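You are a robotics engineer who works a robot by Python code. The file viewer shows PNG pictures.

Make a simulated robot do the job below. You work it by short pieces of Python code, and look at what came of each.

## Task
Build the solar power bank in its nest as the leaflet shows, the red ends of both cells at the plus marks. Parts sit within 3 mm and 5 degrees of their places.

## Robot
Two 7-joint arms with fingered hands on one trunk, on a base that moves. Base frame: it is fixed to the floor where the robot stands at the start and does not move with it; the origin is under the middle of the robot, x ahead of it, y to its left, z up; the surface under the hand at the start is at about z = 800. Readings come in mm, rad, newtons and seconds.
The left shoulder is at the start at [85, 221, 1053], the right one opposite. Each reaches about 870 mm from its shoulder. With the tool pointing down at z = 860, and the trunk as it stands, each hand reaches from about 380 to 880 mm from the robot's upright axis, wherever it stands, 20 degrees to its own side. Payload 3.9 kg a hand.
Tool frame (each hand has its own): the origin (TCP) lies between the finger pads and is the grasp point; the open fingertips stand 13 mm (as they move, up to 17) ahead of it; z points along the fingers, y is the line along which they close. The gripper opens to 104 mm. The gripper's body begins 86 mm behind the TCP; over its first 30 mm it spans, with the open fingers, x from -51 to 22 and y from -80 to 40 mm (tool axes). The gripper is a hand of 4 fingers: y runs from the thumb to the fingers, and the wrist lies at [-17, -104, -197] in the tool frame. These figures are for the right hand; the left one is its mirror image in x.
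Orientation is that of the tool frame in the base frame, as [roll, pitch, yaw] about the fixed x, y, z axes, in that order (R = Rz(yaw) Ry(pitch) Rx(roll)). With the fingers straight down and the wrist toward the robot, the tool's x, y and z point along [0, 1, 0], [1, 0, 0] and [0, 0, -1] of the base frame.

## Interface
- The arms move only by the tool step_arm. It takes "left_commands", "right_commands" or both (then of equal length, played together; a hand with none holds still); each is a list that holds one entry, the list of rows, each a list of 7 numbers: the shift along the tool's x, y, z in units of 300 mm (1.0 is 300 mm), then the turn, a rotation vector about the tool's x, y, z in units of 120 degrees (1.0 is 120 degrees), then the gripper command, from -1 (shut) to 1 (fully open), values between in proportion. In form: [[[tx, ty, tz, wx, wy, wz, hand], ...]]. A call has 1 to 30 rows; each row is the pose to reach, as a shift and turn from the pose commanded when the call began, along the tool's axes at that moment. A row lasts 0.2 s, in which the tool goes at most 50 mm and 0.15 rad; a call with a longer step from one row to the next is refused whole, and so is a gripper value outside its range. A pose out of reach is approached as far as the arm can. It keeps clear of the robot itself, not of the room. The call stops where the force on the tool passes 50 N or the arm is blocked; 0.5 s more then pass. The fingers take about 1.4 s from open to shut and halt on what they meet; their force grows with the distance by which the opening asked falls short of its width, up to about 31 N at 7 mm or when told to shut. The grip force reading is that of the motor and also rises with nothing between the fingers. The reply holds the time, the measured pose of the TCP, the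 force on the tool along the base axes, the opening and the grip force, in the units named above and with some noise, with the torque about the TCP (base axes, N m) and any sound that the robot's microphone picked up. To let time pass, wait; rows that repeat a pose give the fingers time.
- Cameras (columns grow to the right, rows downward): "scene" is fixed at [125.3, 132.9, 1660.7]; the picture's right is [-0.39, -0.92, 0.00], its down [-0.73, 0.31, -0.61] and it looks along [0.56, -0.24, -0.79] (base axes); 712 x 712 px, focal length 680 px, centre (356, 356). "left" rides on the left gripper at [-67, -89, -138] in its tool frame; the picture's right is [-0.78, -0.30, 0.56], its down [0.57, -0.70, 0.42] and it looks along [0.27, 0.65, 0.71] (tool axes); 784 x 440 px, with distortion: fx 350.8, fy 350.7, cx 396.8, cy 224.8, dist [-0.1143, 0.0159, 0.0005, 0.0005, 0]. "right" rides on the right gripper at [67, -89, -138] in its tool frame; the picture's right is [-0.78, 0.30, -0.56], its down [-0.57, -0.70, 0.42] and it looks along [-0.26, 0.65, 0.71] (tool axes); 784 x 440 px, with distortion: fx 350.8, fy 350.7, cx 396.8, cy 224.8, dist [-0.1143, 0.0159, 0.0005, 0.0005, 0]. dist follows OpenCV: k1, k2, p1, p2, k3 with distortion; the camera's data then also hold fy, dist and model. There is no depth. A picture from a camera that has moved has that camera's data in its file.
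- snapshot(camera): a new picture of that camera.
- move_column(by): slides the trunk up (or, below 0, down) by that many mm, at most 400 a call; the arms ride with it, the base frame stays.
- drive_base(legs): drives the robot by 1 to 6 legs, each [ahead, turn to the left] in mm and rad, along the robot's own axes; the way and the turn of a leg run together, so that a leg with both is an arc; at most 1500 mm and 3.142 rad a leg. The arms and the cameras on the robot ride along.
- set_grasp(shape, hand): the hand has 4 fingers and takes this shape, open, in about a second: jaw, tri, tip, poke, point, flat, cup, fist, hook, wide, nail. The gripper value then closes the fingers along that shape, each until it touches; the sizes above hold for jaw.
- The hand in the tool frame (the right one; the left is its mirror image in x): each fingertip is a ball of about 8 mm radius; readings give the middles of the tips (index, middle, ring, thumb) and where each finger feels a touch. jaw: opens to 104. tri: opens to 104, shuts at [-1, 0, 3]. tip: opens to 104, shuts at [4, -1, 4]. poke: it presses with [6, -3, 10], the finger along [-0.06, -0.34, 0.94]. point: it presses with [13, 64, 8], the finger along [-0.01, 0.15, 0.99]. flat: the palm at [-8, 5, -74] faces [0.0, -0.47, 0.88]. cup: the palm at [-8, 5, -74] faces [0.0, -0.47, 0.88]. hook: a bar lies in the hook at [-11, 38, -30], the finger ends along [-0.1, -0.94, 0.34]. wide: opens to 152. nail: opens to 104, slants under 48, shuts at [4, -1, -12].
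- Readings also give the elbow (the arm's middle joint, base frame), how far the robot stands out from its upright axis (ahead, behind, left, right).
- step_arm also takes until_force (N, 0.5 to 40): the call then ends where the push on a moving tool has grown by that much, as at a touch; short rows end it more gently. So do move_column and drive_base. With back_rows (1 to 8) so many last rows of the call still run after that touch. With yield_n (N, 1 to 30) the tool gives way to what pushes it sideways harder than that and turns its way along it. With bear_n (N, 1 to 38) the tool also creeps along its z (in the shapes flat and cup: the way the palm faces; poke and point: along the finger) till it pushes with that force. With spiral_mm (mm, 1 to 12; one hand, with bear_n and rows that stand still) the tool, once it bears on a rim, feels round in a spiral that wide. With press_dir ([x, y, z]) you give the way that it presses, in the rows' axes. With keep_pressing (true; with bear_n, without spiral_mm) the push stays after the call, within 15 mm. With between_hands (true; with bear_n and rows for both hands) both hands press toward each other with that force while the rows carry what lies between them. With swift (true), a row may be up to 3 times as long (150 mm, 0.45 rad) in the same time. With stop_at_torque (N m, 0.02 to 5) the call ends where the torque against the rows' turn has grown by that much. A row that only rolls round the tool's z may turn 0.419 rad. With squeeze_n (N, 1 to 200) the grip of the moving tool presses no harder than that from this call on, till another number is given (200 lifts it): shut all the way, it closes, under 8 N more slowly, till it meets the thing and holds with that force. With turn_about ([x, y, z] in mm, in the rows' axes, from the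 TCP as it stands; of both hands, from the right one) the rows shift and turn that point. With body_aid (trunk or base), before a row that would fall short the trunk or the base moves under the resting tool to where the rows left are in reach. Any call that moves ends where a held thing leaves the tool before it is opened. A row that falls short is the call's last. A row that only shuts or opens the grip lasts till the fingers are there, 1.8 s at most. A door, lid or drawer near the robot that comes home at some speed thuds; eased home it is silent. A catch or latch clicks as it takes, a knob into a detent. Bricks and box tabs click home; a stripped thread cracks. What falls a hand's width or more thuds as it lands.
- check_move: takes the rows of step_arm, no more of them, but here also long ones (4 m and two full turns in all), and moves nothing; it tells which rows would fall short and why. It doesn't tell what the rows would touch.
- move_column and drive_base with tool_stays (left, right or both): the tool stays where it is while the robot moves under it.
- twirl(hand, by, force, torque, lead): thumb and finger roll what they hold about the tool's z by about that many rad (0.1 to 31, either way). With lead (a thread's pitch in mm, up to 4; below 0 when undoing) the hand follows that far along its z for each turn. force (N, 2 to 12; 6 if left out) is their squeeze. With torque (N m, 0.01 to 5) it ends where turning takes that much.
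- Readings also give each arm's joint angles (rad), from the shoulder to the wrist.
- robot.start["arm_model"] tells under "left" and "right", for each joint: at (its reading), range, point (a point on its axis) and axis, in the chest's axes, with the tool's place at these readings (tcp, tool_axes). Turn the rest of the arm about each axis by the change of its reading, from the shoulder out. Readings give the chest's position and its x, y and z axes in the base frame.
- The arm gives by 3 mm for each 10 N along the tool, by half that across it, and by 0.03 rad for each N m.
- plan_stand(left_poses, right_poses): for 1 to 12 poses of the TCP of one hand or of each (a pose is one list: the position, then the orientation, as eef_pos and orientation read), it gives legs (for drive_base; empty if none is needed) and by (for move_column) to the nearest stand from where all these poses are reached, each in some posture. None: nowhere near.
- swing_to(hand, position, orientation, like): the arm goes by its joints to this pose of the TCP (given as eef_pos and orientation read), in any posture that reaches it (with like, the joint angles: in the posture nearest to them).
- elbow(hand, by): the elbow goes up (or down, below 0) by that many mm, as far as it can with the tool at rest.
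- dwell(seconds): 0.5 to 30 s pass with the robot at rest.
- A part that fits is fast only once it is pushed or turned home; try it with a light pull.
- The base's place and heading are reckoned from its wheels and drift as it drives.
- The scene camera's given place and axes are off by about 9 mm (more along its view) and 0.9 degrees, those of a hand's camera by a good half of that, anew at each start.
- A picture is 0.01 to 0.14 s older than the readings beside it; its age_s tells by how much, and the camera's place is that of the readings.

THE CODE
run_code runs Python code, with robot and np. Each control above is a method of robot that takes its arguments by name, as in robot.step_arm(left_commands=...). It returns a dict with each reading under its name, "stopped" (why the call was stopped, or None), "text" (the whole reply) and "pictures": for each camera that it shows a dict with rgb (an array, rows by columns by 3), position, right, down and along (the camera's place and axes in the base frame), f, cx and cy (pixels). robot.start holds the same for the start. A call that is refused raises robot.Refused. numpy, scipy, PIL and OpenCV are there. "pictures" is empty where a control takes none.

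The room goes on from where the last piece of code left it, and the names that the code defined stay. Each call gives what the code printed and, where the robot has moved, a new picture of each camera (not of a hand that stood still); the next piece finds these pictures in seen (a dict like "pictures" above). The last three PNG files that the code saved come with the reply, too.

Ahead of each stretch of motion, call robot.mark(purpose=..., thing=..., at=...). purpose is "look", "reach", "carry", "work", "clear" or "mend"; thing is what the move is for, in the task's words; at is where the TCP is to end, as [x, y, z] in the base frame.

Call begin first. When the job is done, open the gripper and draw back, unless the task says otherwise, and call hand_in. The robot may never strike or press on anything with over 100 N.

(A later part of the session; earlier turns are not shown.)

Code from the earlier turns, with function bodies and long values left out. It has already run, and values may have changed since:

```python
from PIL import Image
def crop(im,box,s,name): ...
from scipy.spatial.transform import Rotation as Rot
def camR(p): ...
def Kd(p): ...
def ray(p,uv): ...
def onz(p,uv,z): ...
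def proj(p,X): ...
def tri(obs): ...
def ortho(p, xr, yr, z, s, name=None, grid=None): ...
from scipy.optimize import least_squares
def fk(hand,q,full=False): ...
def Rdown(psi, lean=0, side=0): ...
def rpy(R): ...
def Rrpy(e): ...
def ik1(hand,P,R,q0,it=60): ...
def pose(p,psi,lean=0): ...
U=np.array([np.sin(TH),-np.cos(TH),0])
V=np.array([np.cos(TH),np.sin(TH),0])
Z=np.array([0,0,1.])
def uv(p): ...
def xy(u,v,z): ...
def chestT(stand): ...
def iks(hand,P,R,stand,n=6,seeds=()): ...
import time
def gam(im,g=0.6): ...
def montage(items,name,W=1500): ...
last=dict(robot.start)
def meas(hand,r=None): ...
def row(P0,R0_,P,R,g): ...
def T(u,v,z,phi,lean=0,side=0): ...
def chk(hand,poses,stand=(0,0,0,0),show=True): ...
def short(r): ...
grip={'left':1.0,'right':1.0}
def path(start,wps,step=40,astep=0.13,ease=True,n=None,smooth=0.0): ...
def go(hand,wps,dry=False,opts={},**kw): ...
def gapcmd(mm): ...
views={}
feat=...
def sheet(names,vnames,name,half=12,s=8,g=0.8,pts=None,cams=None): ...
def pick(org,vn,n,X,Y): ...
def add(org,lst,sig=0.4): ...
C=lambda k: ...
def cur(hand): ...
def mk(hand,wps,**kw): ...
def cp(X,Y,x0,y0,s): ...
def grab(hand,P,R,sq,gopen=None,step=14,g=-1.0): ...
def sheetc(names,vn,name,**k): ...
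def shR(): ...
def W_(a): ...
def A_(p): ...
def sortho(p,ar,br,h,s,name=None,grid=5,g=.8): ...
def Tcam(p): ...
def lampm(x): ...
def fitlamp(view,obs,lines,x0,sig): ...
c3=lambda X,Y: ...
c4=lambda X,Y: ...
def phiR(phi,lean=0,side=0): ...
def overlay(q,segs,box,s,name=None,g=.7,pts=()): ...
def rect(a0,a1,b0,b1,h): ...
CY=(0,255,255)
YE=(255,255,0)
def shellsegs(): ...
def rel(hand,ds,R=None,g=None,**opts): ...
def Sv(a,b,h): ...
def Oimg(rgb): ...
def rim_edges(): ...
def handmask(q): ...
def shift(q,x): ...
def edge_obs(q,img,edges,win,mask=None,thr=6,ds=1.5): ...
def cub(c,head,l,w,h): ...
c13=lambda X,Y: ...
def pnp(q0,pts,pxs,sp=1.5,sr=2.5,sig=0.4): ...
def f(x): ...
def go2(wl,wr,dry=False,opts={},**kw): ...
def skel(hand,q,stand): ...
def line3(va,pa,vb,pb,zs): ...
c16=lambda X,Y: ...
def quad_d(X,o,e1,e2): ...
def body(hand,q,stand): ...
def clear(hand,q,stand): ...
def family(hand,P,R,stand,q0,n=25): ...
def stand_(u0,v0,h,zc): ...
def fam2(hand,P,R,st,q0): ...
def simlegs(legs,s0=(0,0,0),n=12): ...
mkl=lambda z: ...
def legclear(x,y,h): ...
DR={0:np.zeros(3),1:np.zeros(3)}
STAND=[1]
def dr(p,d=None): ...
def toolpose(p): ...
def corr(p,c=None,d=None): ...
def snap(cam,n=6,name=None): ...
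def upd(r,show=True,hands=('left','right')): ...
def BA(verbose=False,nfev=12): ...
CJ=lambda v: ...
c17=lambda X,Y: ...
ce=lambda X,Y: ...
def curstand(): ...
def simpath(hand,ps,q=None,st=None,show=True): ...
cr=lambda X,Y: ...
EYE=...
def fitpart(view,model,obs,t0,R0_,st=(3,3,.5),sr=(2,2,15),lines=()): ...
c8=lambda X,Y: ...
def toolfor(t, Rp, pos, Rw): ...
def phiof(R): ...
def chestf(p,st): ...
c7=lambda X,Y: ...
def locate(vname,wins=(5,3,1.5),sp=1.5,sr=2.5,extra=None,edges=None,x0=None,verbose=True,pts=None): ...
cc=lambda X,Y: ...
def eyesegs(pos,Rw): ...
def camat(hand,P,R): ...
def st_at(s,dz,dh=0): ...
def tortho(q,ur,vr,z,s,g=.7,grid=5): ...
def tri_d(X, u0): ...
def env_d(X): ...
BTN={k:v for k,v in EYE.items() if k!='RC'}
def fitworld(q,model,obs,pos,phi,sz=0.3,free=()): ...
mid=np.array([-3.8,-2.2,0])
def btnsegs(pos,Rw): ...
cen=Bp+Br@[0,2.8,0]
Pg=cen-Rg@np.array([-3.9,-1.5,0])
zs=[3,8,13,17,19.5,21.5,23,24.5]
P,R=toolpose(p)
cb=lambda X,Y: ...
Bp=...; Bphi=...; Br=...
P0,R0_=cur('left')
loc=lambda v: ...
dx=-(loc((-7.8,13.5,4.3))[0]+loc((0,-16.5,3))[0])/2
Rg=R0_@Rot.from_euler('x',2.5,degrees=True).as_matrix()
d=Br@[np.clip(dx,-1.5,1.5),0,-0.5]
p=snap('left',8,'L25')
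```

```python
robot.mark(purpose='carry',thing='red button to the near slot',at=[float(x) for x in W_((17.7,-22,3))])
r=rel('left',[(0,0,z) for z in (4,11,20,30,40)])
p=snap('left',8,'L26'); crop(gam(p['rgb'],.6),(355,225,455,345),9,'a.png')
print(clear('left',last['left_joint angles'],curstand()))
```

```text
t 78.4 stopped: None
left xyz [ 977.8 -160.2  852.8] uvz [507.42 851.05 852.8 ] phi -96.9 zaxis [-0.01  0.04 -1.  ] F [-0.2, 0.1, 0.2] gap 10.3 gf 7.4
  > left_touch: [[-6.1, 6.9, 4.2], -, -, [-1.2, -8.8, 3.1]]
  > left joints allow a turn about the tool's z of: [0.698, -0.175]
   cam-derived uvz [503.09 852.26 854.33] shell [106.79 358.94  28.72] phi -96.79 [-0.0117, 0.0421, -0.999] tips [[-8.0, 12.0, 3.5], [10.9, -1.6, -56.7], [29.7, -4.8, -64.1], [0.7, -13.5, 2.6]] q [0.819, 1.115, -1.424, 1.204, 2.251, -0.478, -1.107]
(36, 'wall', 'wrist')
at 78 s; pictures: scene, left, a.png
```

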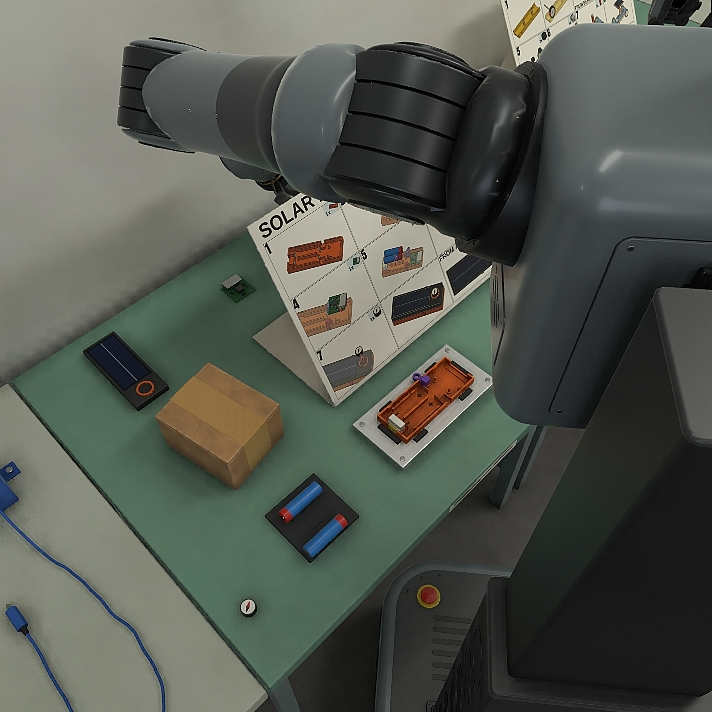

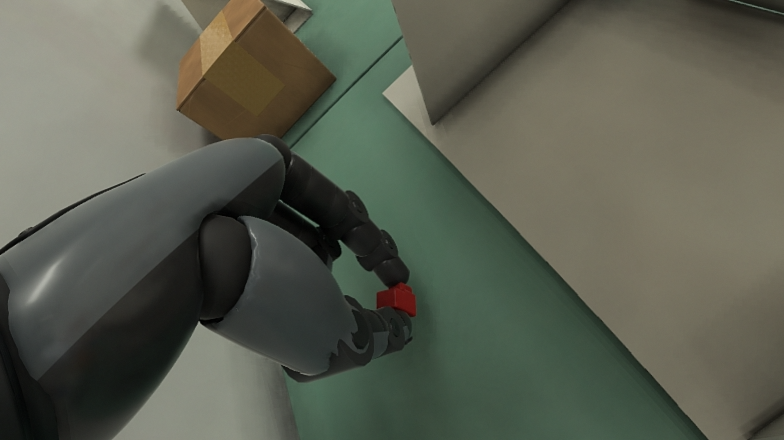

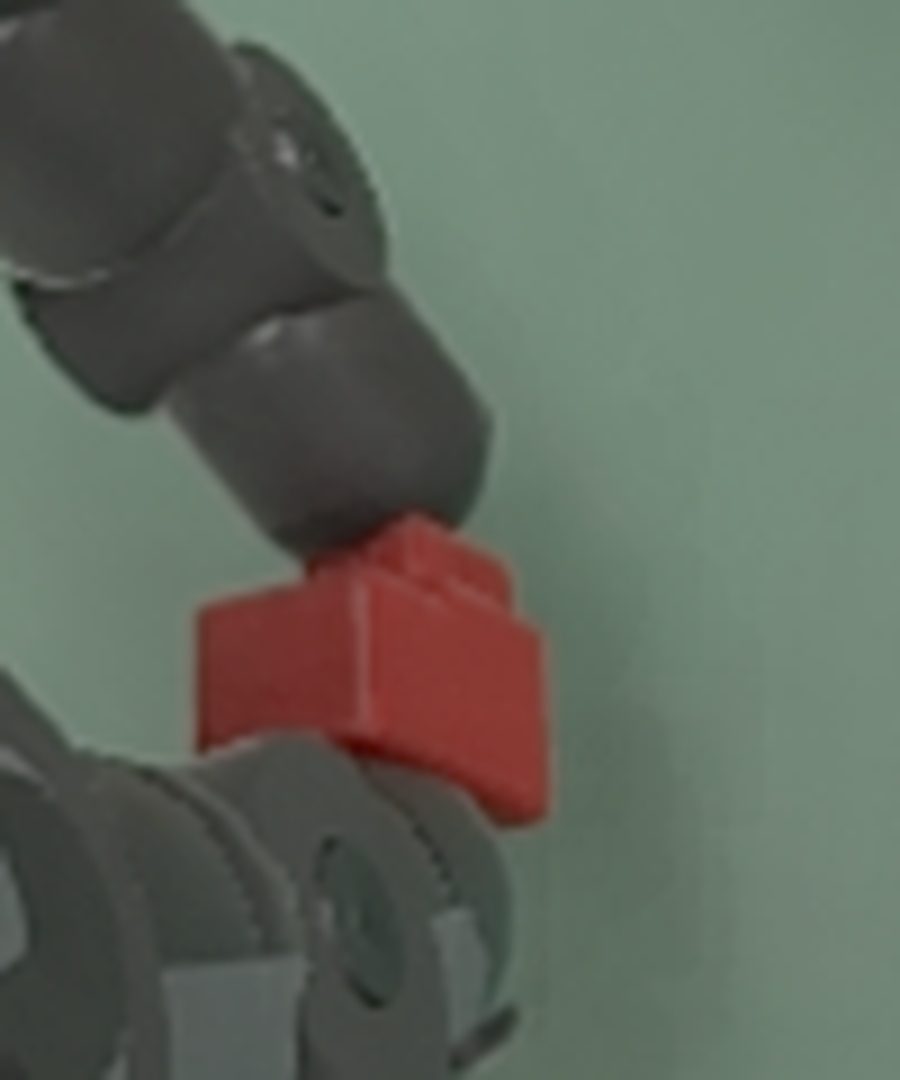

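```python
st2=curstand(); q2=np.array(last['left_joint angles'])
S5=snap('scene',2,'S5'); q=C('S5'); Rc,tc=chestT(st2)
for px in [(525,417),(495,372),(583,424)]:
    o,v=ray(q,px); o=Rc.T@(o-tc); v=Rc.T@v; print(px,[(o+v*(y-o[1])/v[1]).round() for y in (135,100)])
def selfclear(hand,qj,st):
    X,Rr,Nm,pts=body(hand,qj,st); Rc,tc=chestT(st); Xl=(X-tc)@Rc; m=np.array([n!='upper' for n in Nm])|(np.linalg.norm(X-pts[1],axis=1)>130)
    out=1e9
    for c,hs in (((35,0,-100),(100,135,175)),((45,0,240),(105,80,90))):
        qq=np.abs(Xl-c)-hs; d=np.linalg.norm(np.maximum(qq,0),axis=1)+np.minimum(qq.max(1),0)-Rr; out=min(out,d[m].min())
    sh=np.linalg.norm(X-pts[1],axis=1)-Rr-65; m2=np.array([n not in('upper','elbow','fore') for n in Nm]); out=min(out,sh[m2].min())
    return out
tasks=[('btn',[T(230,640,980,-120),T(415,470,900,-161),T(415,470,828,-161)]),
 ('boardpick',[T(415,470,920,-150),T(200,620,960,-100),T(220,860,920,-80),T(345,888,880,-80),T(345,888,810,-80)]),
 ('boardplace',[T(345,888,880,-80),T(220,860,920,-80),T(200,620,960,-100),T(460,493,900,-170),T(460,493,825,-170)]),
 ('cellF',[T(460,493,900,-170),T(141,507,900,-180),T(141,507,815,-180),T(141,507,900,-180),T(300,520,910,-90),T(373,504,900,0),T(373,504,826,0)]),
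 ('cellN',[T(373,504,900,0),T(300,500,910,-90),T(147,447,900,-180),T(147,447,815,-180),T(147,447,900,-180),T(373,482,900,-180),T(373,482,826,-180)]),
 ('lid',[T(373,482,930,-170),T(200,620,980,-110),T(108,870,950,-90),T(108,870,812,-90),T(108,870,960,-90),T(250,620,980,-70),T(397,493,900,0),T(397,493,835,0)]),
 ('comp',[T(397,493,900,0),T(250,500,920,-90),T(20,447,900,-165),T(20,447,812,-165),T(20,447,900,-165),T(455,493,900,-110),T(455,493,845,-110)])]
def runseq(st,tasks,q,start):
    Rc,tc=chestT(st); out={}; cur_=start
    for nm,w in tasks:
        ps=path((*cur_,0),[(*x,0) for x in w],step=70,astep=0.3,ease=False); em=0;cm=1e9;sm=1e9
        for i,p in enumerate(ps):
            q,e=ik1('left',Rc.T@(p[0]-tc),Rc.T@p[1],q,12); em=max(em,e)
            if i%2 or i==len(ps)-1: cm=min(cm,clear('left',q,st)[0]); sm=min(sm,selfclear('left',q,st))
        out[nm]=(round(em),round(cm),round(sm)); cur_=w[-1]
    return out
t0=time.time(); q19=views['L19']['q']; res=[]
for (u0,v0,h) in [(229,117,-14),(170,90,-14),(150,100,-5),(130,80,-20),(180,120,0),(120,110,-10),(200,140,10)]:
    for dz in (60,150,230):
        st=stand_(u0,v0,h,1047+dz); P,Tm,_,_=skel('left',q19,st)
        o=runseq(st,tasks,q19,(P,Tm)); print((u0,v0,h,dz),o)
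print(time.time()-t0)
```

```text
(525, 417) [array([-76., 135., -83.]), array([  23.,  100., -236.])]
(495, 372) [array([  32.,  135., -183.]), array([ 176.,  100., -377.])]
(583, 424) [array([-148.,  135.,   27.]), array([-79., 100., -80.])]
(229, 117, -14, 60) {'btn': (0, 40, 124), 'boardpick': (0, 27, 125), 'boardplace': (0, 32, 110), 'cellF': (174, 0, 100), 'cellN': (174, 16, 97), 'lid': (55, 39, 78), 'comp': (67, 56, 78)}
(229, 117, -14, 150) {'btn': (0, 53, 119), 'boardpick': (0, 27, 114), 'boardplace': (0, 32, 104), 'cellF': (85, 24, 79), 'cellN': (90, 68, 79), 'lid': (95, 39, 79), 'comp': (64, 34, 79)}
(229, 117, -14, 230) {'btn': (0, 46, 111), 'boardpick': (7, 11, 82), 'boardplace': (182, -46, 8), 'cellF': (237, -53, 0), 'cellN': (172, -25, 0), 'lid': (186, -38, -4), 'comp': (187, 5, -50)}
(170, 90, -14, 60) {'btn': (0, 54, 110), 'boardpick': (0, 28, 98), 'boardplace': (0, 32, 94), 'cellF': (1, 24, -56), 'cellN': (7, 37, -61), 'lid': (0, 28, 101), 'comp': (193, 67, -94)}
(170, 90, -14, 150) {'btn': (0, 54, 105), 'boardpick': (22, 22, 96), 'boardplace': (0, 32, 79), 'cellF': (0, 24, 95), 'cellN': (0, 43, 90), 'lid': (0, 30, 91), 'comp': (13, 70, -56)}
(170, 90, -14, 230) {'btn': (0, 49, 95), 'boardpick': (65, 4, 82), 'boardplace': (30, 32, 66), 'cellF': (0, 24, 43), 'cellN': (0, 43, 55), 'lid': (225, -34, -22), 'comp': (365, 8, -42)}
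(150, 100, -5, 60) {'btn': (0, 47, 85), 'boardpick': (26, 10, 54), 'boardplace': (163, -35, 0), 'cellF': (237, -43, -7), 'cellN': (301, -33, -14), 'lid': (448, -35, -10), 'comp': (396, -45, -25)}
(150, 100, -5, 150) {'btn': (0, 54, 78), 'boardpick': (53, 11, 75), 'boardplace': (31, 32, 48), 'cellF': (0, 24, 63), 'cellN': (0, 43, 79), 'lid': (0, 30, 68), 'comp': (2, 78, 49)}
(150, 100, -5, 230) {'btn': (0, 54, 66), 'boardpick': (97, -2, 51), 'boardplace': (141, -39, -9), 'cellF': (202, -48, -20), 'cellN': (226, -20, -25), 'lid': (419, -36, -19), 'comp': (311, -17, -35)}
(130, 80, -20, 60) {'btn': (0, 49, 113), 'boardpick': (0, 26, 97), 'boardplace': (0, 32, 96), 'cellF': (1, 24, 91), 'cellN': (1, 37, 41), 'lid': (0, 27, 104), 'comp': (79, 76, -79)}
(130, 80, -20, 150) {'btn': (0, 54, 108), 'boardpick': (30, 20, 95), 'boardplace': (2, 32, 82), 'cellF': (0, 24, 97), 'cellN': (0, 43, 107), 'lid': (0, 30, 92), 'comp': (112, 72, 6)}
(130, 80, -20, 230) {'btn': (0, 47, 98), 'boardpick': (63, 3, 94), 'boardplace': (31, 32, 68), 'cellF': (0, 24, 62), 'cellN': (0, 43, 75), 'lid': (218, -31, -24), 'comp': (370, 40, -44)}
(180, 120, 0, 60) {'btn': (0, 54, 82), 'boardpick': (15, 30, 71), 'boardplace': (2, 32, 58), 'cellF': (0, 24, 78), 'cellN': (0, 43, 63), 'lid': (0, 28, 72), 'comp': (133, 69, 43)}
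(180, 120, 0, 150) {'btn': (0, 54, 75), 'boardpick': (40, 2, 44), 'boardplace': (22, 32, 46), 'cellF': (0, 24, 65), 'cellN': (0, 43, 75), 'lid': (0, 31, 67), 'comp': (11, 78, 41)}
(180, 120, 0, 230) {'btn': (0, 49, 64), 'boardpick': (83, -3, 60), 'boardplace': (49, 32, 30), 'cellF': (0, 24, 27), 'cellN': (0, 43, 42), 'lid': (21, 33, 37), 'comp': (0, 77, 63)}
(120, 110, -10, 60) {'btn': (0, 46, 88), 'boardpick': (9, 33, 78), 'boardplace': (0, 32, 65), 'cellF': (0, 24, 84), 'cellN': (0, 43, 83), 'lid': (0, 26, 77), 'comp': (126, 68, 29)}
(120, 110, -10, 150) {'btn': (0, 54, 81), 'boardpick': (40, 14, 60), 'boardplace': (166, -37, 0), 'cellF': (218, -46, -12), 'cellN': (258, -3, -20), 'lid': (448, -34, -16), 'comp': (352, -4, -32)}
(120, 110, -10, 230) {'btn': (0, 54, 69), 'boardpick': (81, 1, 71), 'boardplace': (44, 32, 34), 'cellF': (0, 24, 39), 'cellN': (0, 43, 57), 'lid': (0, 31, 53), 'comp': (0, 77, 51)}
(200, 140, 10, 60) {'btn': (0, 50, 64), 'boardpick': (31, 10, 33), 'boardplace': (161, -50, -12), 'cellF': (256, -49, -13), 'cellN': (287, -48, -14), 'lid': (379, -51, -10), 'comp': (366, -49, -23)}
(200, 140, 10, 150) {'btn': (0, 46, 57), 'boardpick': (61, 14, 51), 'boardplace': (36, 32, 27), 'cellF': (0, 24, 43), 'cellN': (0, 43, 43), 'lid': (0, 31, 41), 'comp': (0, 54, 44)}
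(200, 140, 10, 230) {'btn': (0, 54, 45), 'boardpick': (98, -6, 22), 'boardplace': (65, 32, 8), 'cellF': (0, 24, 3), 'cellN': (0, 43, 20), 'lid': (32, 37, 13), 'comp': (0, 77, 31)}
13.776609897613525
at 78 s; pictures: none, as the robot has not moved
```

```python
P0,R0_=cur('left')
wl=[(xy(500,853,1040),R0_),(xy(470,835,1160),phiR(-100,-2.5)),(xy(440,815,1250),phiR(-105,-2.5))]
o=simpath('left',mk('left',wl,smooth=.4,step=40)[1]); q3=o[-1][2]
hd=np.radians(st2[2]); legs=[[-130,0],[-50,0.26]]; tr=simlegs(legs,(st2[0],st2[1],hd)); S=[(x,y,np.degrees(h),st2[3]) for x,y,h in tr]
print(uv((*S[-1][:2],0)),S[-1][2],min(clear('left',q3,s) for s in S),min(clear('right',last['right_joint angles'],s) for s in S),min(legclear(*t) for t in tr))
sE=(*S[-1][:3],st2[3]-255); print(uv(skel('left',q3,sE)[0]),clear('left',q3,sE),uv(skel('right',last['right_joint angles'],sE)[0]))
Pe,Re_,_,_=skel('left',q3,sE); print(runseq(sE,tasks,q3,(Pe,Re_)))
r=go('left',wl,smooth=.4,step=40)
print(clear('left',last['left_joint angles'],curstand()))
assert r['left_finger_gap']>7
STAND[0]=3; DR[3]=DR[2].copy()
r=upd(robot.drive_base(legs=legs),show=False); print(r['stopped'],r['robot x, y, heading'],uv(cur('left')[0]))
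r=upd(robot.move_column(by=-255)); print(r['chest position'],uv((*curstand()[:2],0)))
snap('left',8,'L27'); snap('right',8,'R17');
```

```text
left min clear (28, 'leaflet', 'cam') end (54, 'wall', 'wrist') maxerr 0.0 q_end [ 1.41  1.96 -1.36  1.95  2.3  -1.07 -0.78]
[179.84  84.15   0.  ] -14.043236054267739 (61, 'wall', 'wrist') (309, 'leaflet', 'fing') 94.804852610728
[144.32 707.55 995.  ] (98, 'leaflet', 'fing') [547.98 450.62 972.48]
{'btn': (0, 48, 111), 'boardpick': (0, 18, 89), 'boardplace': (0, 32, 87), 'cellF': (24, 24, 32), 'cellN': (30, 43, 55), 'lid': (14, 34, 39), 'comp': (50, 65, 50)}
t 81.3 stopped: None
left xyz [ 919.8 -116.7 1247.8] uvz [ 445.69  813.03 1247.8 ] phi -105.1 zaxis [-0.01  0.04 -1.  ] F [1.0, 0.8, -0.4] gap 10.0 gf 7.0
  > left_touch: [[-5.2, 6.6, 4.1], -, -, [-1.2, -7.2, 3.0]]
  > left joints allow a turn about the tool's z of: [2.618, -3.491]
   cam-derived uvz [ 440.71  814.29 1248.4 ] shell [ 44.34 321.1  422.79] phi -105.05 [-0.0083, 0.045, -0.999] tips [[-8.0, 12.0, 3.5], [10.9, -1.6, -56.7], [29.9, -4.1, -65.1], [0.7, -13.5, 2.6]] q [1.335, 1.96, -1.288, 1.953, 2.306, -1.059, -0.773]
(54, 'wall', 'wrist')
None [149.6, -137.8, -0.255] [ 154.24  707.95 1246.84]
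t 87.6 stopped: None
left xyz [717.  113.9 994.2] uvz [156.81 708.85 994.2 ] phi -90.5 zaxis [-0.02  0.04 -1.  ] F [0.0, 0.4, -0.1] gap 9.0 gf 7.0
right xyz [ 624.7 -351.4  971.5] uvz [555.9  452.44 971.5 ] phi 40.0 zaxis [-0.   -0.01 -1.  ] F [-0.1, 0.3, 0.3] gap 17.7 gf 0.0
  > left_touch: [[-6.3, 6.9, 4.4], -, -, [-1.1, -8.5, 2.8]]
   cam-derived uvz [153.12 708.05 993.7 ] shell [-243.47  215.46  168.09] phi -90.40 [-0.018, 0.0401, -0.999] tips [[-7.9, 11.6, 4.4], [10.9, -1.6, -56.7], [29.9, -4.1, -65.1], [0.6, -13.1, 2.6]] q [1.309, 1.96, -1.264, 1.955, 2.306, -1.056, -0.773]
   cam-derived uvz [555.79 453.1  971.36] shell [158.67 -40.32 145.74] phi 40.17 [-0.003, -0.0074, -1.0] tips [[7.7, 14.5, 3.8], [-11.7, -3.3, -45.8], [-30.8, -8.0, -54.3], [-0.2, -17.7, 2.0]] q [1.951, 1.318, -1.822, 2.072, 2.241, -0.698, -0.499]
[150.3, -138.9, 1120.1] [183.78  87.64   0.  ]
at 88 s; pictures: scene, right, left
```

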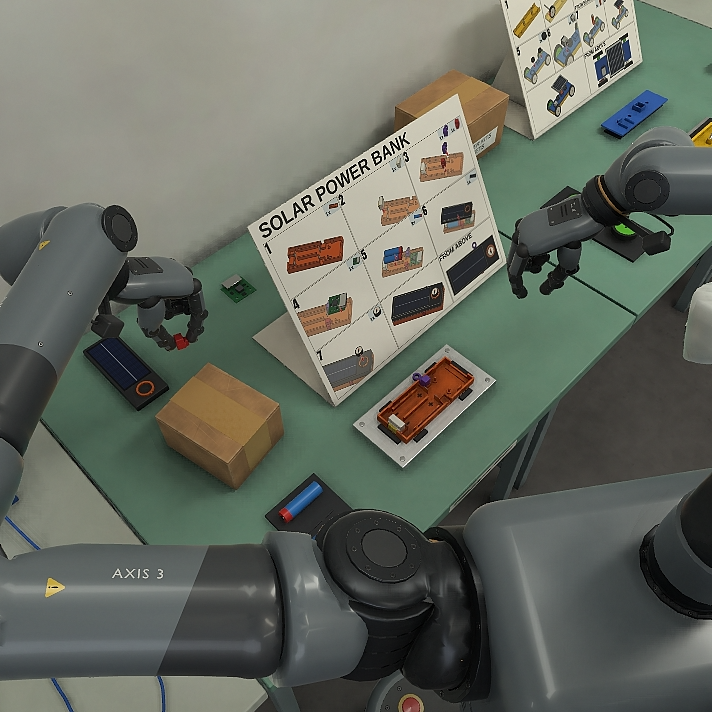

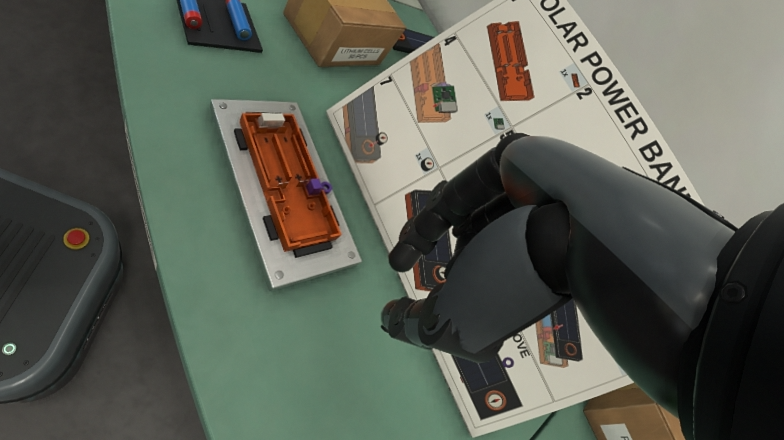

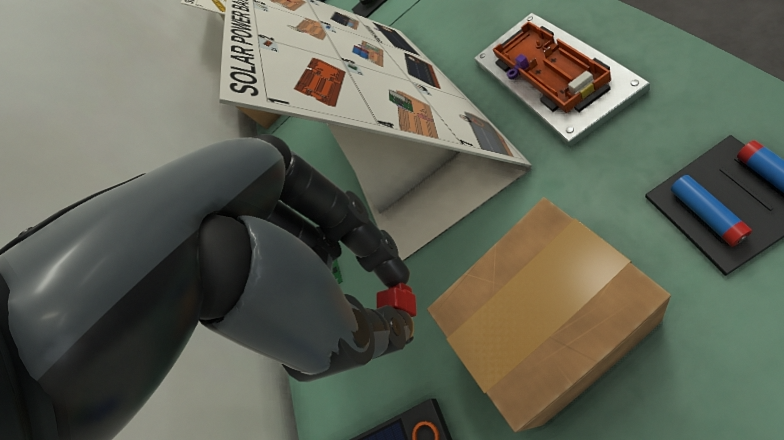

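```python
import inspect
print(sorted(feat.keys()))
for k in ['L27','R17','S5']:
    Image.fromarray(gam(views[k]['rgb'],.7)).save(k+'.png')
```

```text
['comp', 'eFL', 'eFR', 'eNL', 'eNR', 'eyeT', 'lampA', 'lampB', 'lampC', 'lampD', 'leafBL', 'leafFoot', 'matFL', 'matFR', 'matNR', 'minF', 'minN', 'plFL', 'plFR', 'plNL', 'plNR', 'plusF', 'plusN', 'ringC', 'scrFL', 'scrFR', 'scrNL', 'scrNR', 'shFL', 'shFR', 'shNL', 'shNR', 'tapeL', 'tapeR']
at 88 s; pictures: L27.png, R17.png, S5.png
```

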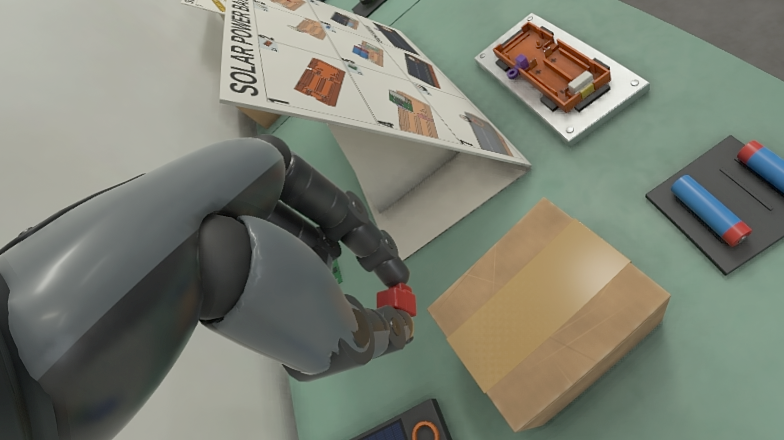

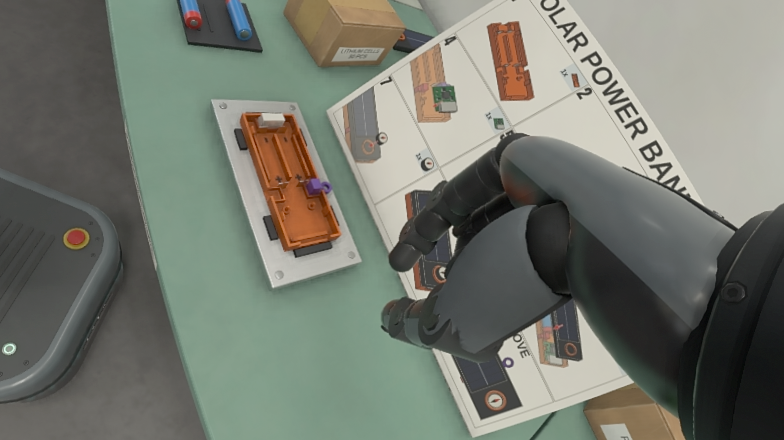

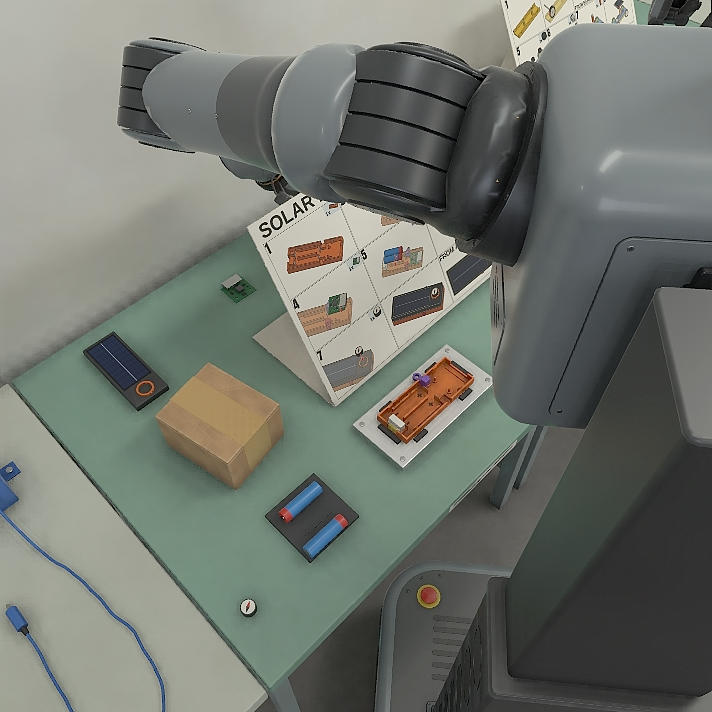

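```python
org=sheetc(['scrFL','scrNL','scrFR','scrNR','plFL','plNL'],['L27','R17'],'sh.png',half=12,s=8)
def cropv(vn,box,s,name,g=.7):
    return overlay(C(vn),[],box,s,name,g=g)
cropv('L27',(355,245,445,345),9,'c1.png'); cropv('L26',(355,225,445,325),9,'c2.png')
```

```text
at 88 s; pictures: sh.png, c1.png, c2.png
```

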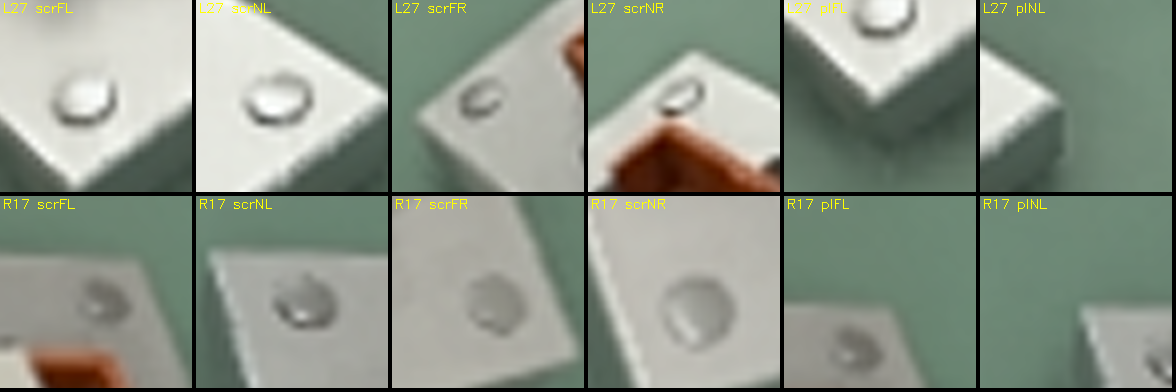

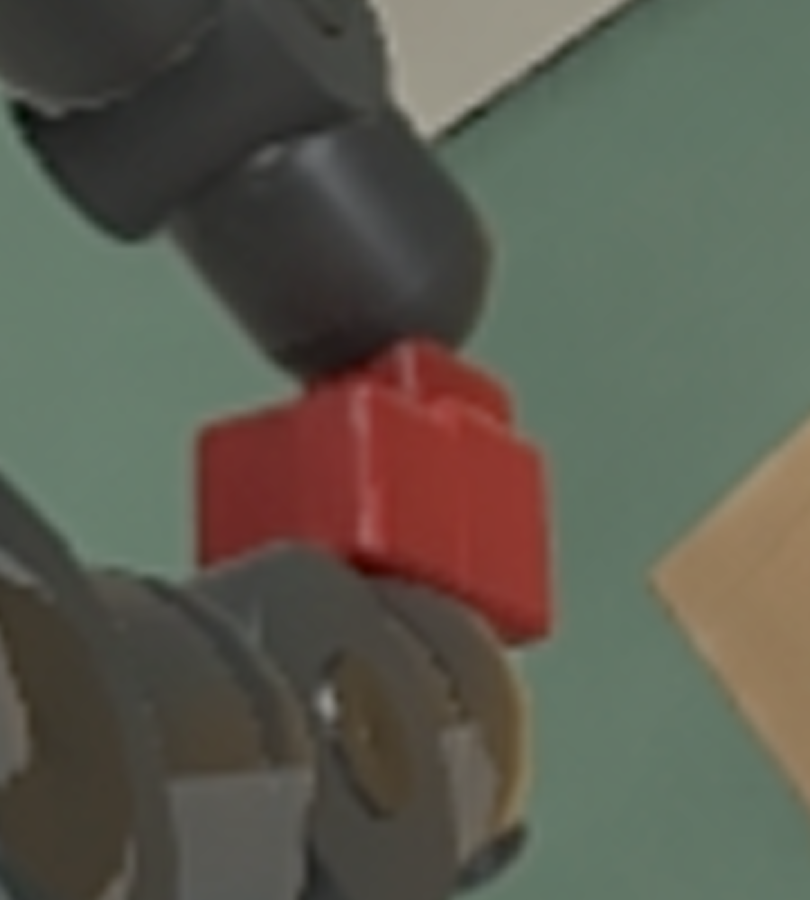

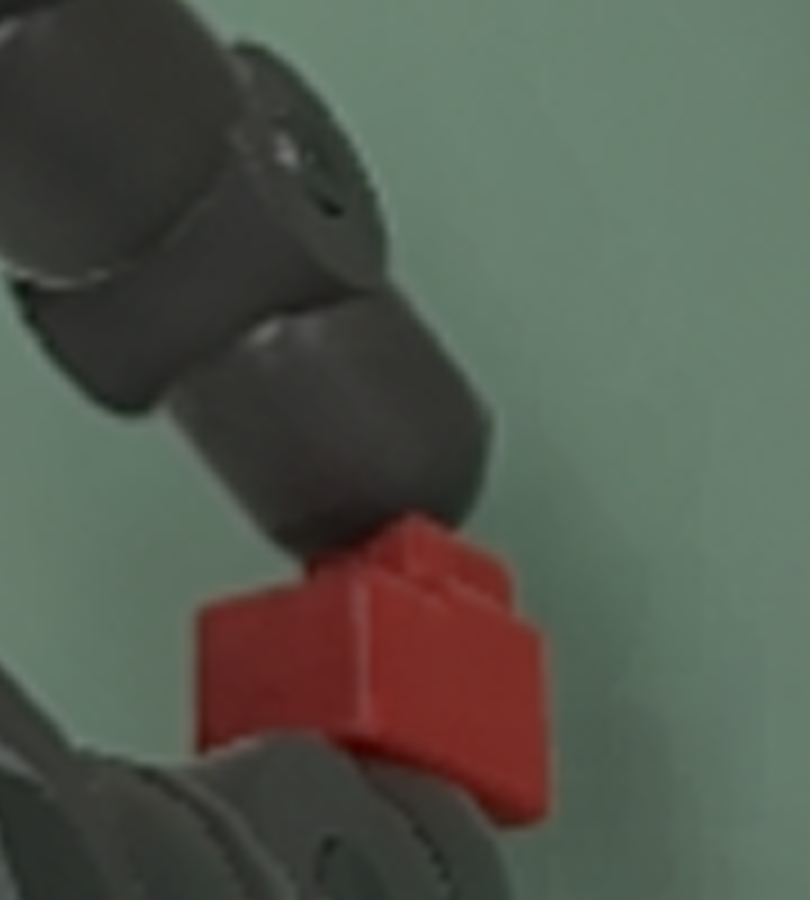

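```python
add(org,[('L27','scrFL',84,99),('L27','scrNL',278,99),('L27','scrFR',480,97),('L27','scrNR',681,96),('L27','plFL',875,103),('L27','plNL',1061,101),
 ('R17','scrFL',104,301),('R17','scrNL',306,303),('R17','scrFR',497,304),('R17','scrNR',698,312),('R17','plFL',890,309),('R17','plNL',1081,306)],0.4)
BA()
P,R=cur('left'); print(uv(P),phiof(R))
for v in ['L25','L26','L27']:
    P,R=toolpose(views[v]); print(v,uv(P),phiof(R),R[:,2],views[v].get('tips'))
cropv('L25',(355,225,445,325),9,'c1.png')
```

```text
left [ 4.12  0.73  6.14  4.88  2.16 -3.62] +- [0.59 0.54 0.89 1.37 1.29 1.34]
right [-4.77  3.11 -8.07  1.38 -0.57  3.88] +- [0.73 0.71 0.95 1.55 1.55 1.46]
scene [ 2.39 -7.93  9.82 -7.1   5.32  7.74] +- [2.85 3.71 1.66 3.68 2.76 2.  ]
drift 1 [-1.16  1.42  2.67] [0.62 0.62 1.44]
drift 2 [-1.07  2.2   4.65] [1.07 1.15 2.37]
drift 3 [-2.4   3.28  6.22] [0.8  0.88 2.07]
rms 0.47505179153170657 tips [ 1.37 -0.82 -0.59  0.25 -0.53 -0.3  -0.16  0.3  -1.3   2.72  0.35 -0.61] maxjit (np.float64(0.9), 'L14')
shell {'c': array([ 604.38, -188.65,  825.52]), 'th': np.float64(21.625160108295148)}
[151.23 706.94 993.7 ] -90.31418370996792
L25 [503.83 852.88 813.62] -96.73514838007002 [-0.01  0.04 -1.  ] [[ -8.6  12.    4.2]
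 [ 10.3  -2.8 -51. ]
 [ 30.   -7.6 -59. ]
 [  0.7 -13.5   2.6]]
L26 [503.02 852.4  854.33] -96.79781592838924 [-0.01  0.04 -1.  ] [[ -8.   12.    3.5]
 [ 10.9  -1.6 -56.7]
 [ 29.7  -4.8 -64.1]
 [  0.7 -13.5   2.6]]
L27 [151.23 706.94 993.7 ] -90.31418370996795 [-0.02  0.04 -1.  ] [[ -7.9  11.6   4.4]
 [ 10.9  -1.6 -56.7]
 [ 29.9  -4.1 -65.1]
 [  0.6 -13.1   2.6]]
at 88 s; pictures: c1.png
```

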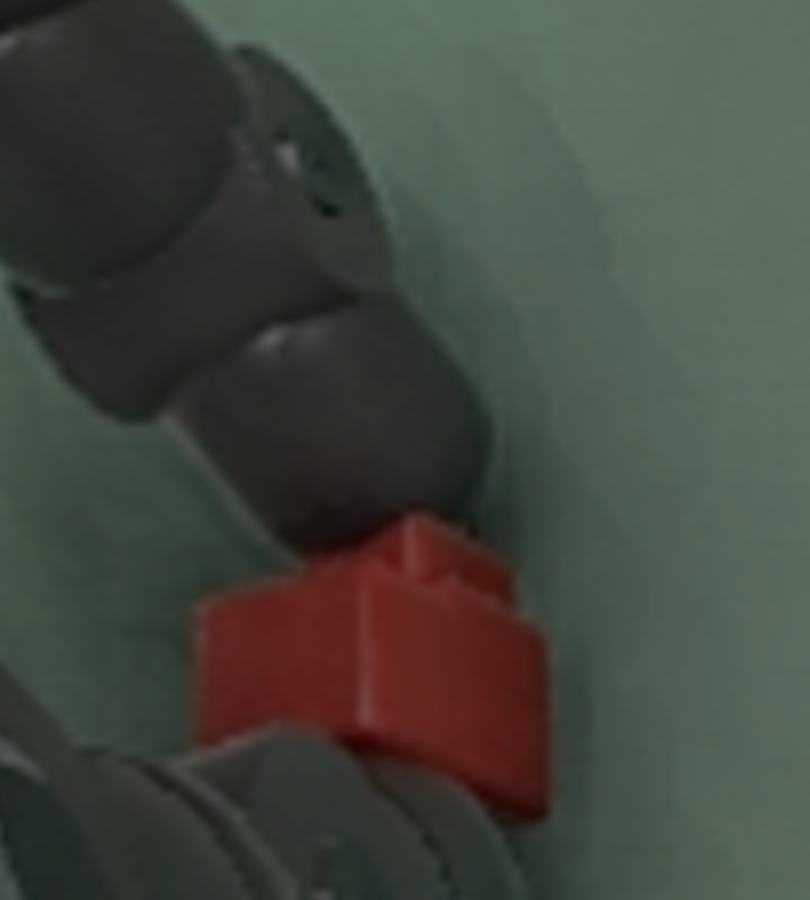

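```python
o25={'eNL':cp(362,566,355,225,9),'eNR':cp(195,606,355,225,9),'NL':cp(413,511,355,225,9),'botSL':cp(546,627,355,225,9),'botFL':cp(550,815,355,225,9)}
P,R=toolpose(views['L25'])
tw,Rw_,ph=fitworld(C('L25'),BTN,o25,xy(503,856,817.8),-110)
t25=R.T@(tw-P); R25=R.T@Rw_; print('in tool',t25,R25.round(3))
o27={'eNL':cp(362,382,355,245,9),'eNR':cp(195,428,355,245,9),'NL':cp(413,338,355,245,9),'botSL':cp(546,450,355,245,9),'botFL':cp(551,640,355,245,9)}
tB,RB=fitpart('L27',BTN,o27,t25,R25,st=(2,2,1),sr=(3,3,6))
print(RB.round(3))
q=Tcam(views['L27']); overlay(q,btnsegs(tB,RB),(355,245,445,345),9,'c1.png')
q=Tcam(views['L25']); overlay(q,btnsegs(t25,R25),(355,225,445,325),9,'c2.png')
Rw=shR()@np.diag([-1,-1,1.]); Pt,Rt=toolfor(tB,RB,W_((17.7,-19.7,6.5)),Rw); print(A_(Pt),phiof(Rt),Rt[:,2])
```

```text
pos [500.31 850.77 817.8 ] phi -117.8 res [ 1.5 -0.2 -0.4 -0.4 -0.3  0.5 -1.  -0.2  0.1  0.4  0. ]
in tool [-2.5  -3.42 -4.05] [[-0.93 -0.36  0.  ]
 [-0.36  0.93 -0.04]
 [ 0.01 -0.04 -1.  ]]
L27 t [-2.21 -3.16 -3.83] drot deg [-1.37 -1.66  0.45] res [ 0.5  0.4 -0.5 -0.4 -0.3 -0.4 -0.2  0.2  0.5  0.1  0.1  0.1  0.2 -0.5 -0.6  0.1]
[[-0.94 -0.35  0.02]
 [-0.35  0.94 -0.01]
 [-0.01 -0.02 -1.  ]]
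[ 20.94 -21.81   2.68] -159.21802498052367 [ 0.02 -0.01 -1.  ]
at 88 s; pictures: c1.png, c2.png
```

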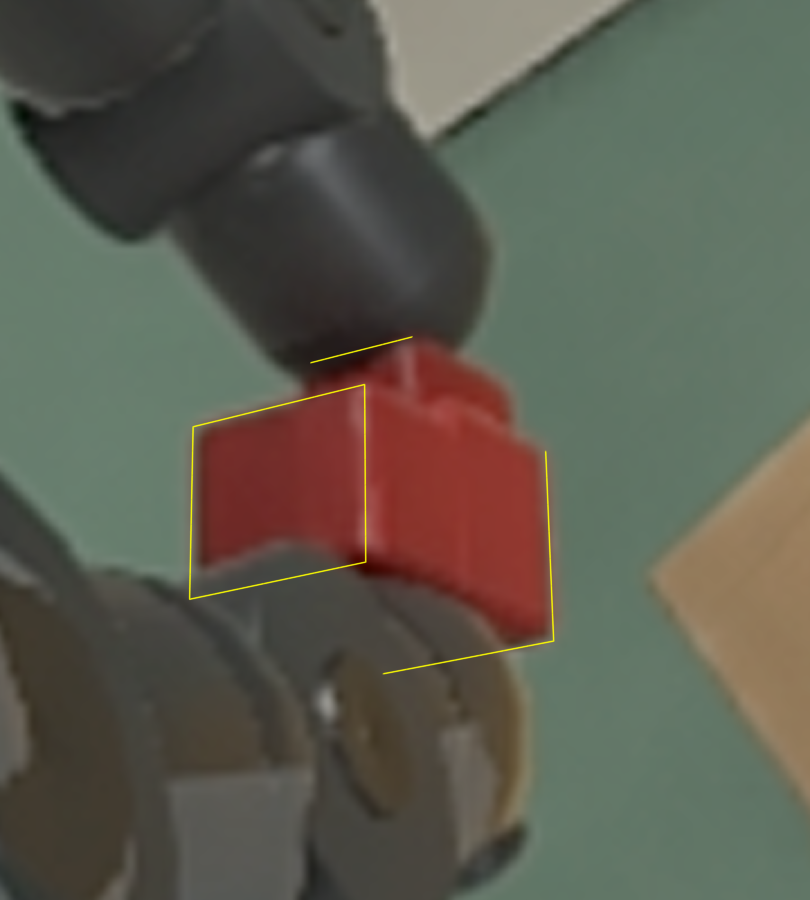

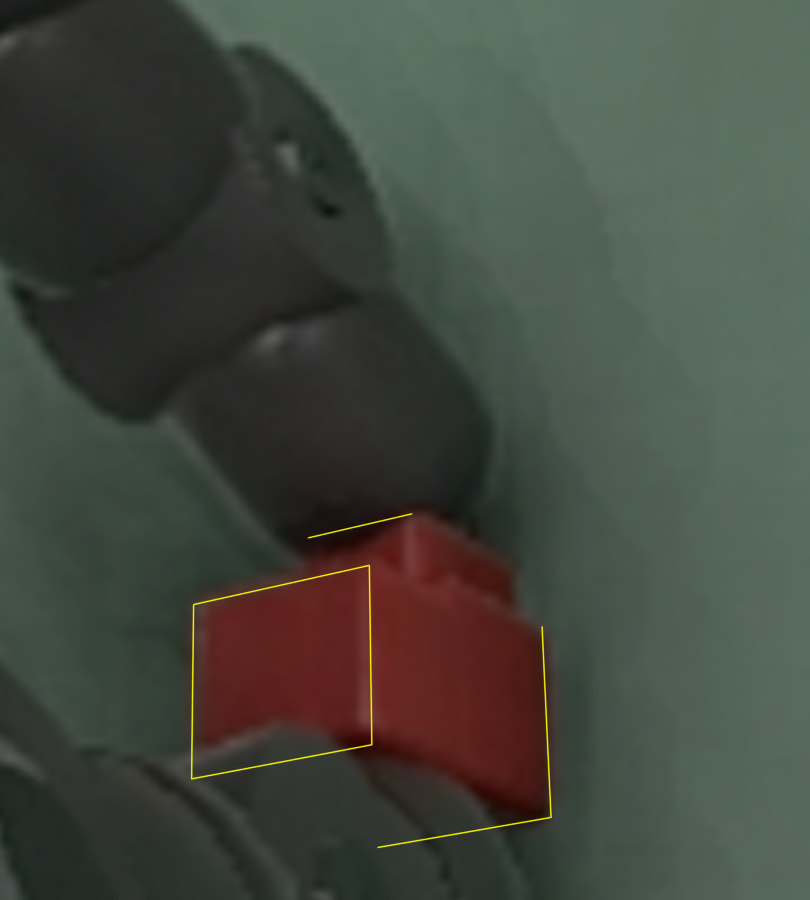

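```python
Rbt=Rt; Pbt=Pt
hov=Pbt+Z*24
wps=[T(230,560,975,-118),(xy(380,480,905),phiR(-152)),(hov+Z*14,Rbt),(hov,Rbt)]
ps=go('left',wps,dry=True)
o=simpath('left',ps)
for p,oo in zip(ps,o): print(uv(p[0]).round(0),round(phiof(p[1])),oo[0],oo[1],oo[2].round(2),round(selfclear('left',oo[2],curstand())))
```

```text
13 rows; every row is in reach
left min clear (67, 'leaflet', 'fing') end (69, 'leaflet', 'wrist') maxerr 0.0 q_end [ 1.33  1.01 -1.34  1.95  2.1  -1.08 -1.14]
[159. 693. 992.] -93 (81, 'leaflet', 'fing') 0.0 [ 1.31  1.97 -1.26  2.    2.32 -1.05 -0.79] 150
[173. 666. 988.] -98 (69, 'leaflet', 'fing') 0.0 [ 1.32  1.98 -1.26  2.07  2.34 -1.05 -0.83] 150
[190. 634. 984.] -104 (67, 'leaflet', 'fing') 0.0 [ 1.33  1.98 -1.25  2.15  2.37 -1.04 -0.86] 150
[207. 602. 980.] -110 (79, 'leaflet', 'fing') 0.0 [ 1.34  1.97 -1.24  2.23  2.38 -1.03 -0.89] 150
[224. 570. 976.] -116 (101, 'leaflet', 'fing') 0.0 [ 1.35  1.94 -1.23  2.29  2.4  -1.02 -0.91] 150
[250. 549. 966.] -123 (96, 'box', 'thumb') 0.0 [ 1.35  1.85 -1.23  2.31  2.37 -1.01 -0.93] 150
[279. 534. 952.] -129 (90, 'box', 'thumb') 0.0 [ 1.35  1.71 -1.23  2.29  2.32 -1.01 -0.94] 148
[309. 518. 938.] -136 (92, 'leaflet', 'thumb') 0.0 [ 1.35  1.57 -1.24  2.25  2.28 -1.02 -0.95] 144
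[339. 502. 924.] -143 (85, 'leaflet', 'wrist') 0.0 [ 1.35  1.42 -1.26  2.2   2.24 -1.04 -0.98] 138
[368. 486. 910.] -149 (87, 'leaflet', 'wrist') 0.0 [ 1.36  1.28 -1.27  2.13  2.2  -1.07 -1.02] 130
[395. 477. 890.] -155 (83, 'leaflet', 'wrist') 0.0 [ 1.35  1.14 -1.3   2.04  2.16 -1.08 -1.07] 123
[416. 472. 868.] -159 (77, 'strut', 'wrist') 0.0 [ 1.34  1.03 -1.32  1.96  2.12 -1.09 -1.13] 116
[418. 471. 852.] -159 (69, 'leaflet', 'wrist') 0.0 [ 1.33  1.01 -1.34  1.95  2.1  -1.08 -1.14] 115
at 88 s; pictures: scene
```

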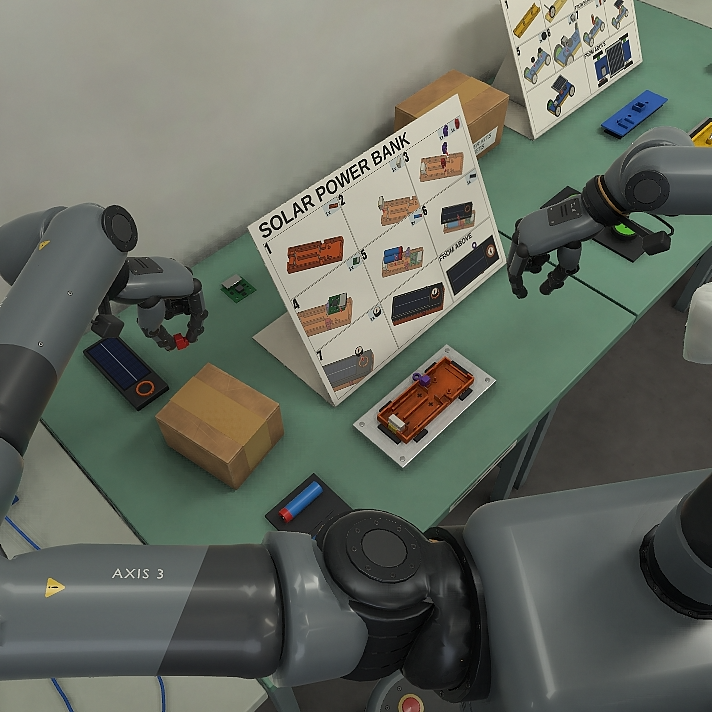

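```python
robot.mark(purpose='carry',thing='red button',at=list(map(float,Pbt)))
hov=Pbt+Z*22
wps=[T(230,560,975,-118),(xy(380,480,905),phiR(-152)),(hov+Z*14,Rbt),(hov,Rbt)]
r=go('left',wps,smooth=0.5)
snap('left',6,'L28'); snap('right',6,'R18')
q=locate('L28'); 
Pt,Rt=views['L28']['tooltrue']
overlay(q,shellsegs()+btnsegs(Pt+Rt@tB,Rt@RB),(330,200,530,400),5,'c1.png')
```

```text
t 90.6 stopped: None
left xyz [ 596.  -221.5  847.7] uvz [424.52 473.35 847.7 ] phi -159.3 zaxis [ 0.02 -0.01 -1.  ] F [-1.0, 0.8, -0.4] gap 9.0 gf 6.4
  > left_touch: [[-5.7, 7.0, 3.7], -, -, [-2.0, -7.6, 3.3]]
  > left joints allow a turn about the tool's z of: [1.047, -3.316]
   cam-derived uvz [420.46 473.23 848.51] shell [ 23.39 -20.01  22.99] phi -158.96 [0.0208, -0.0108, -0.9997] tips [[-7.9, 11.6, 4.4], [10.9, -1.6, -56.7], [29.9, -4.1, -65.1], [0.6, -13.1, 2.6]] q [1.349, 1.009, -1.367, 1.943, 2.115, -1.058, -1.152]
L28 n 297 rms px 0.36 ptres [] dx [-1.92 -0.08  0.15 -1.    0.37 -0.95] tool in shell [ 22.81 -22.01  23.25] read [ 23.39 -20.01  22.99]
at 91 s; pictures: scene, left, c1.png
```

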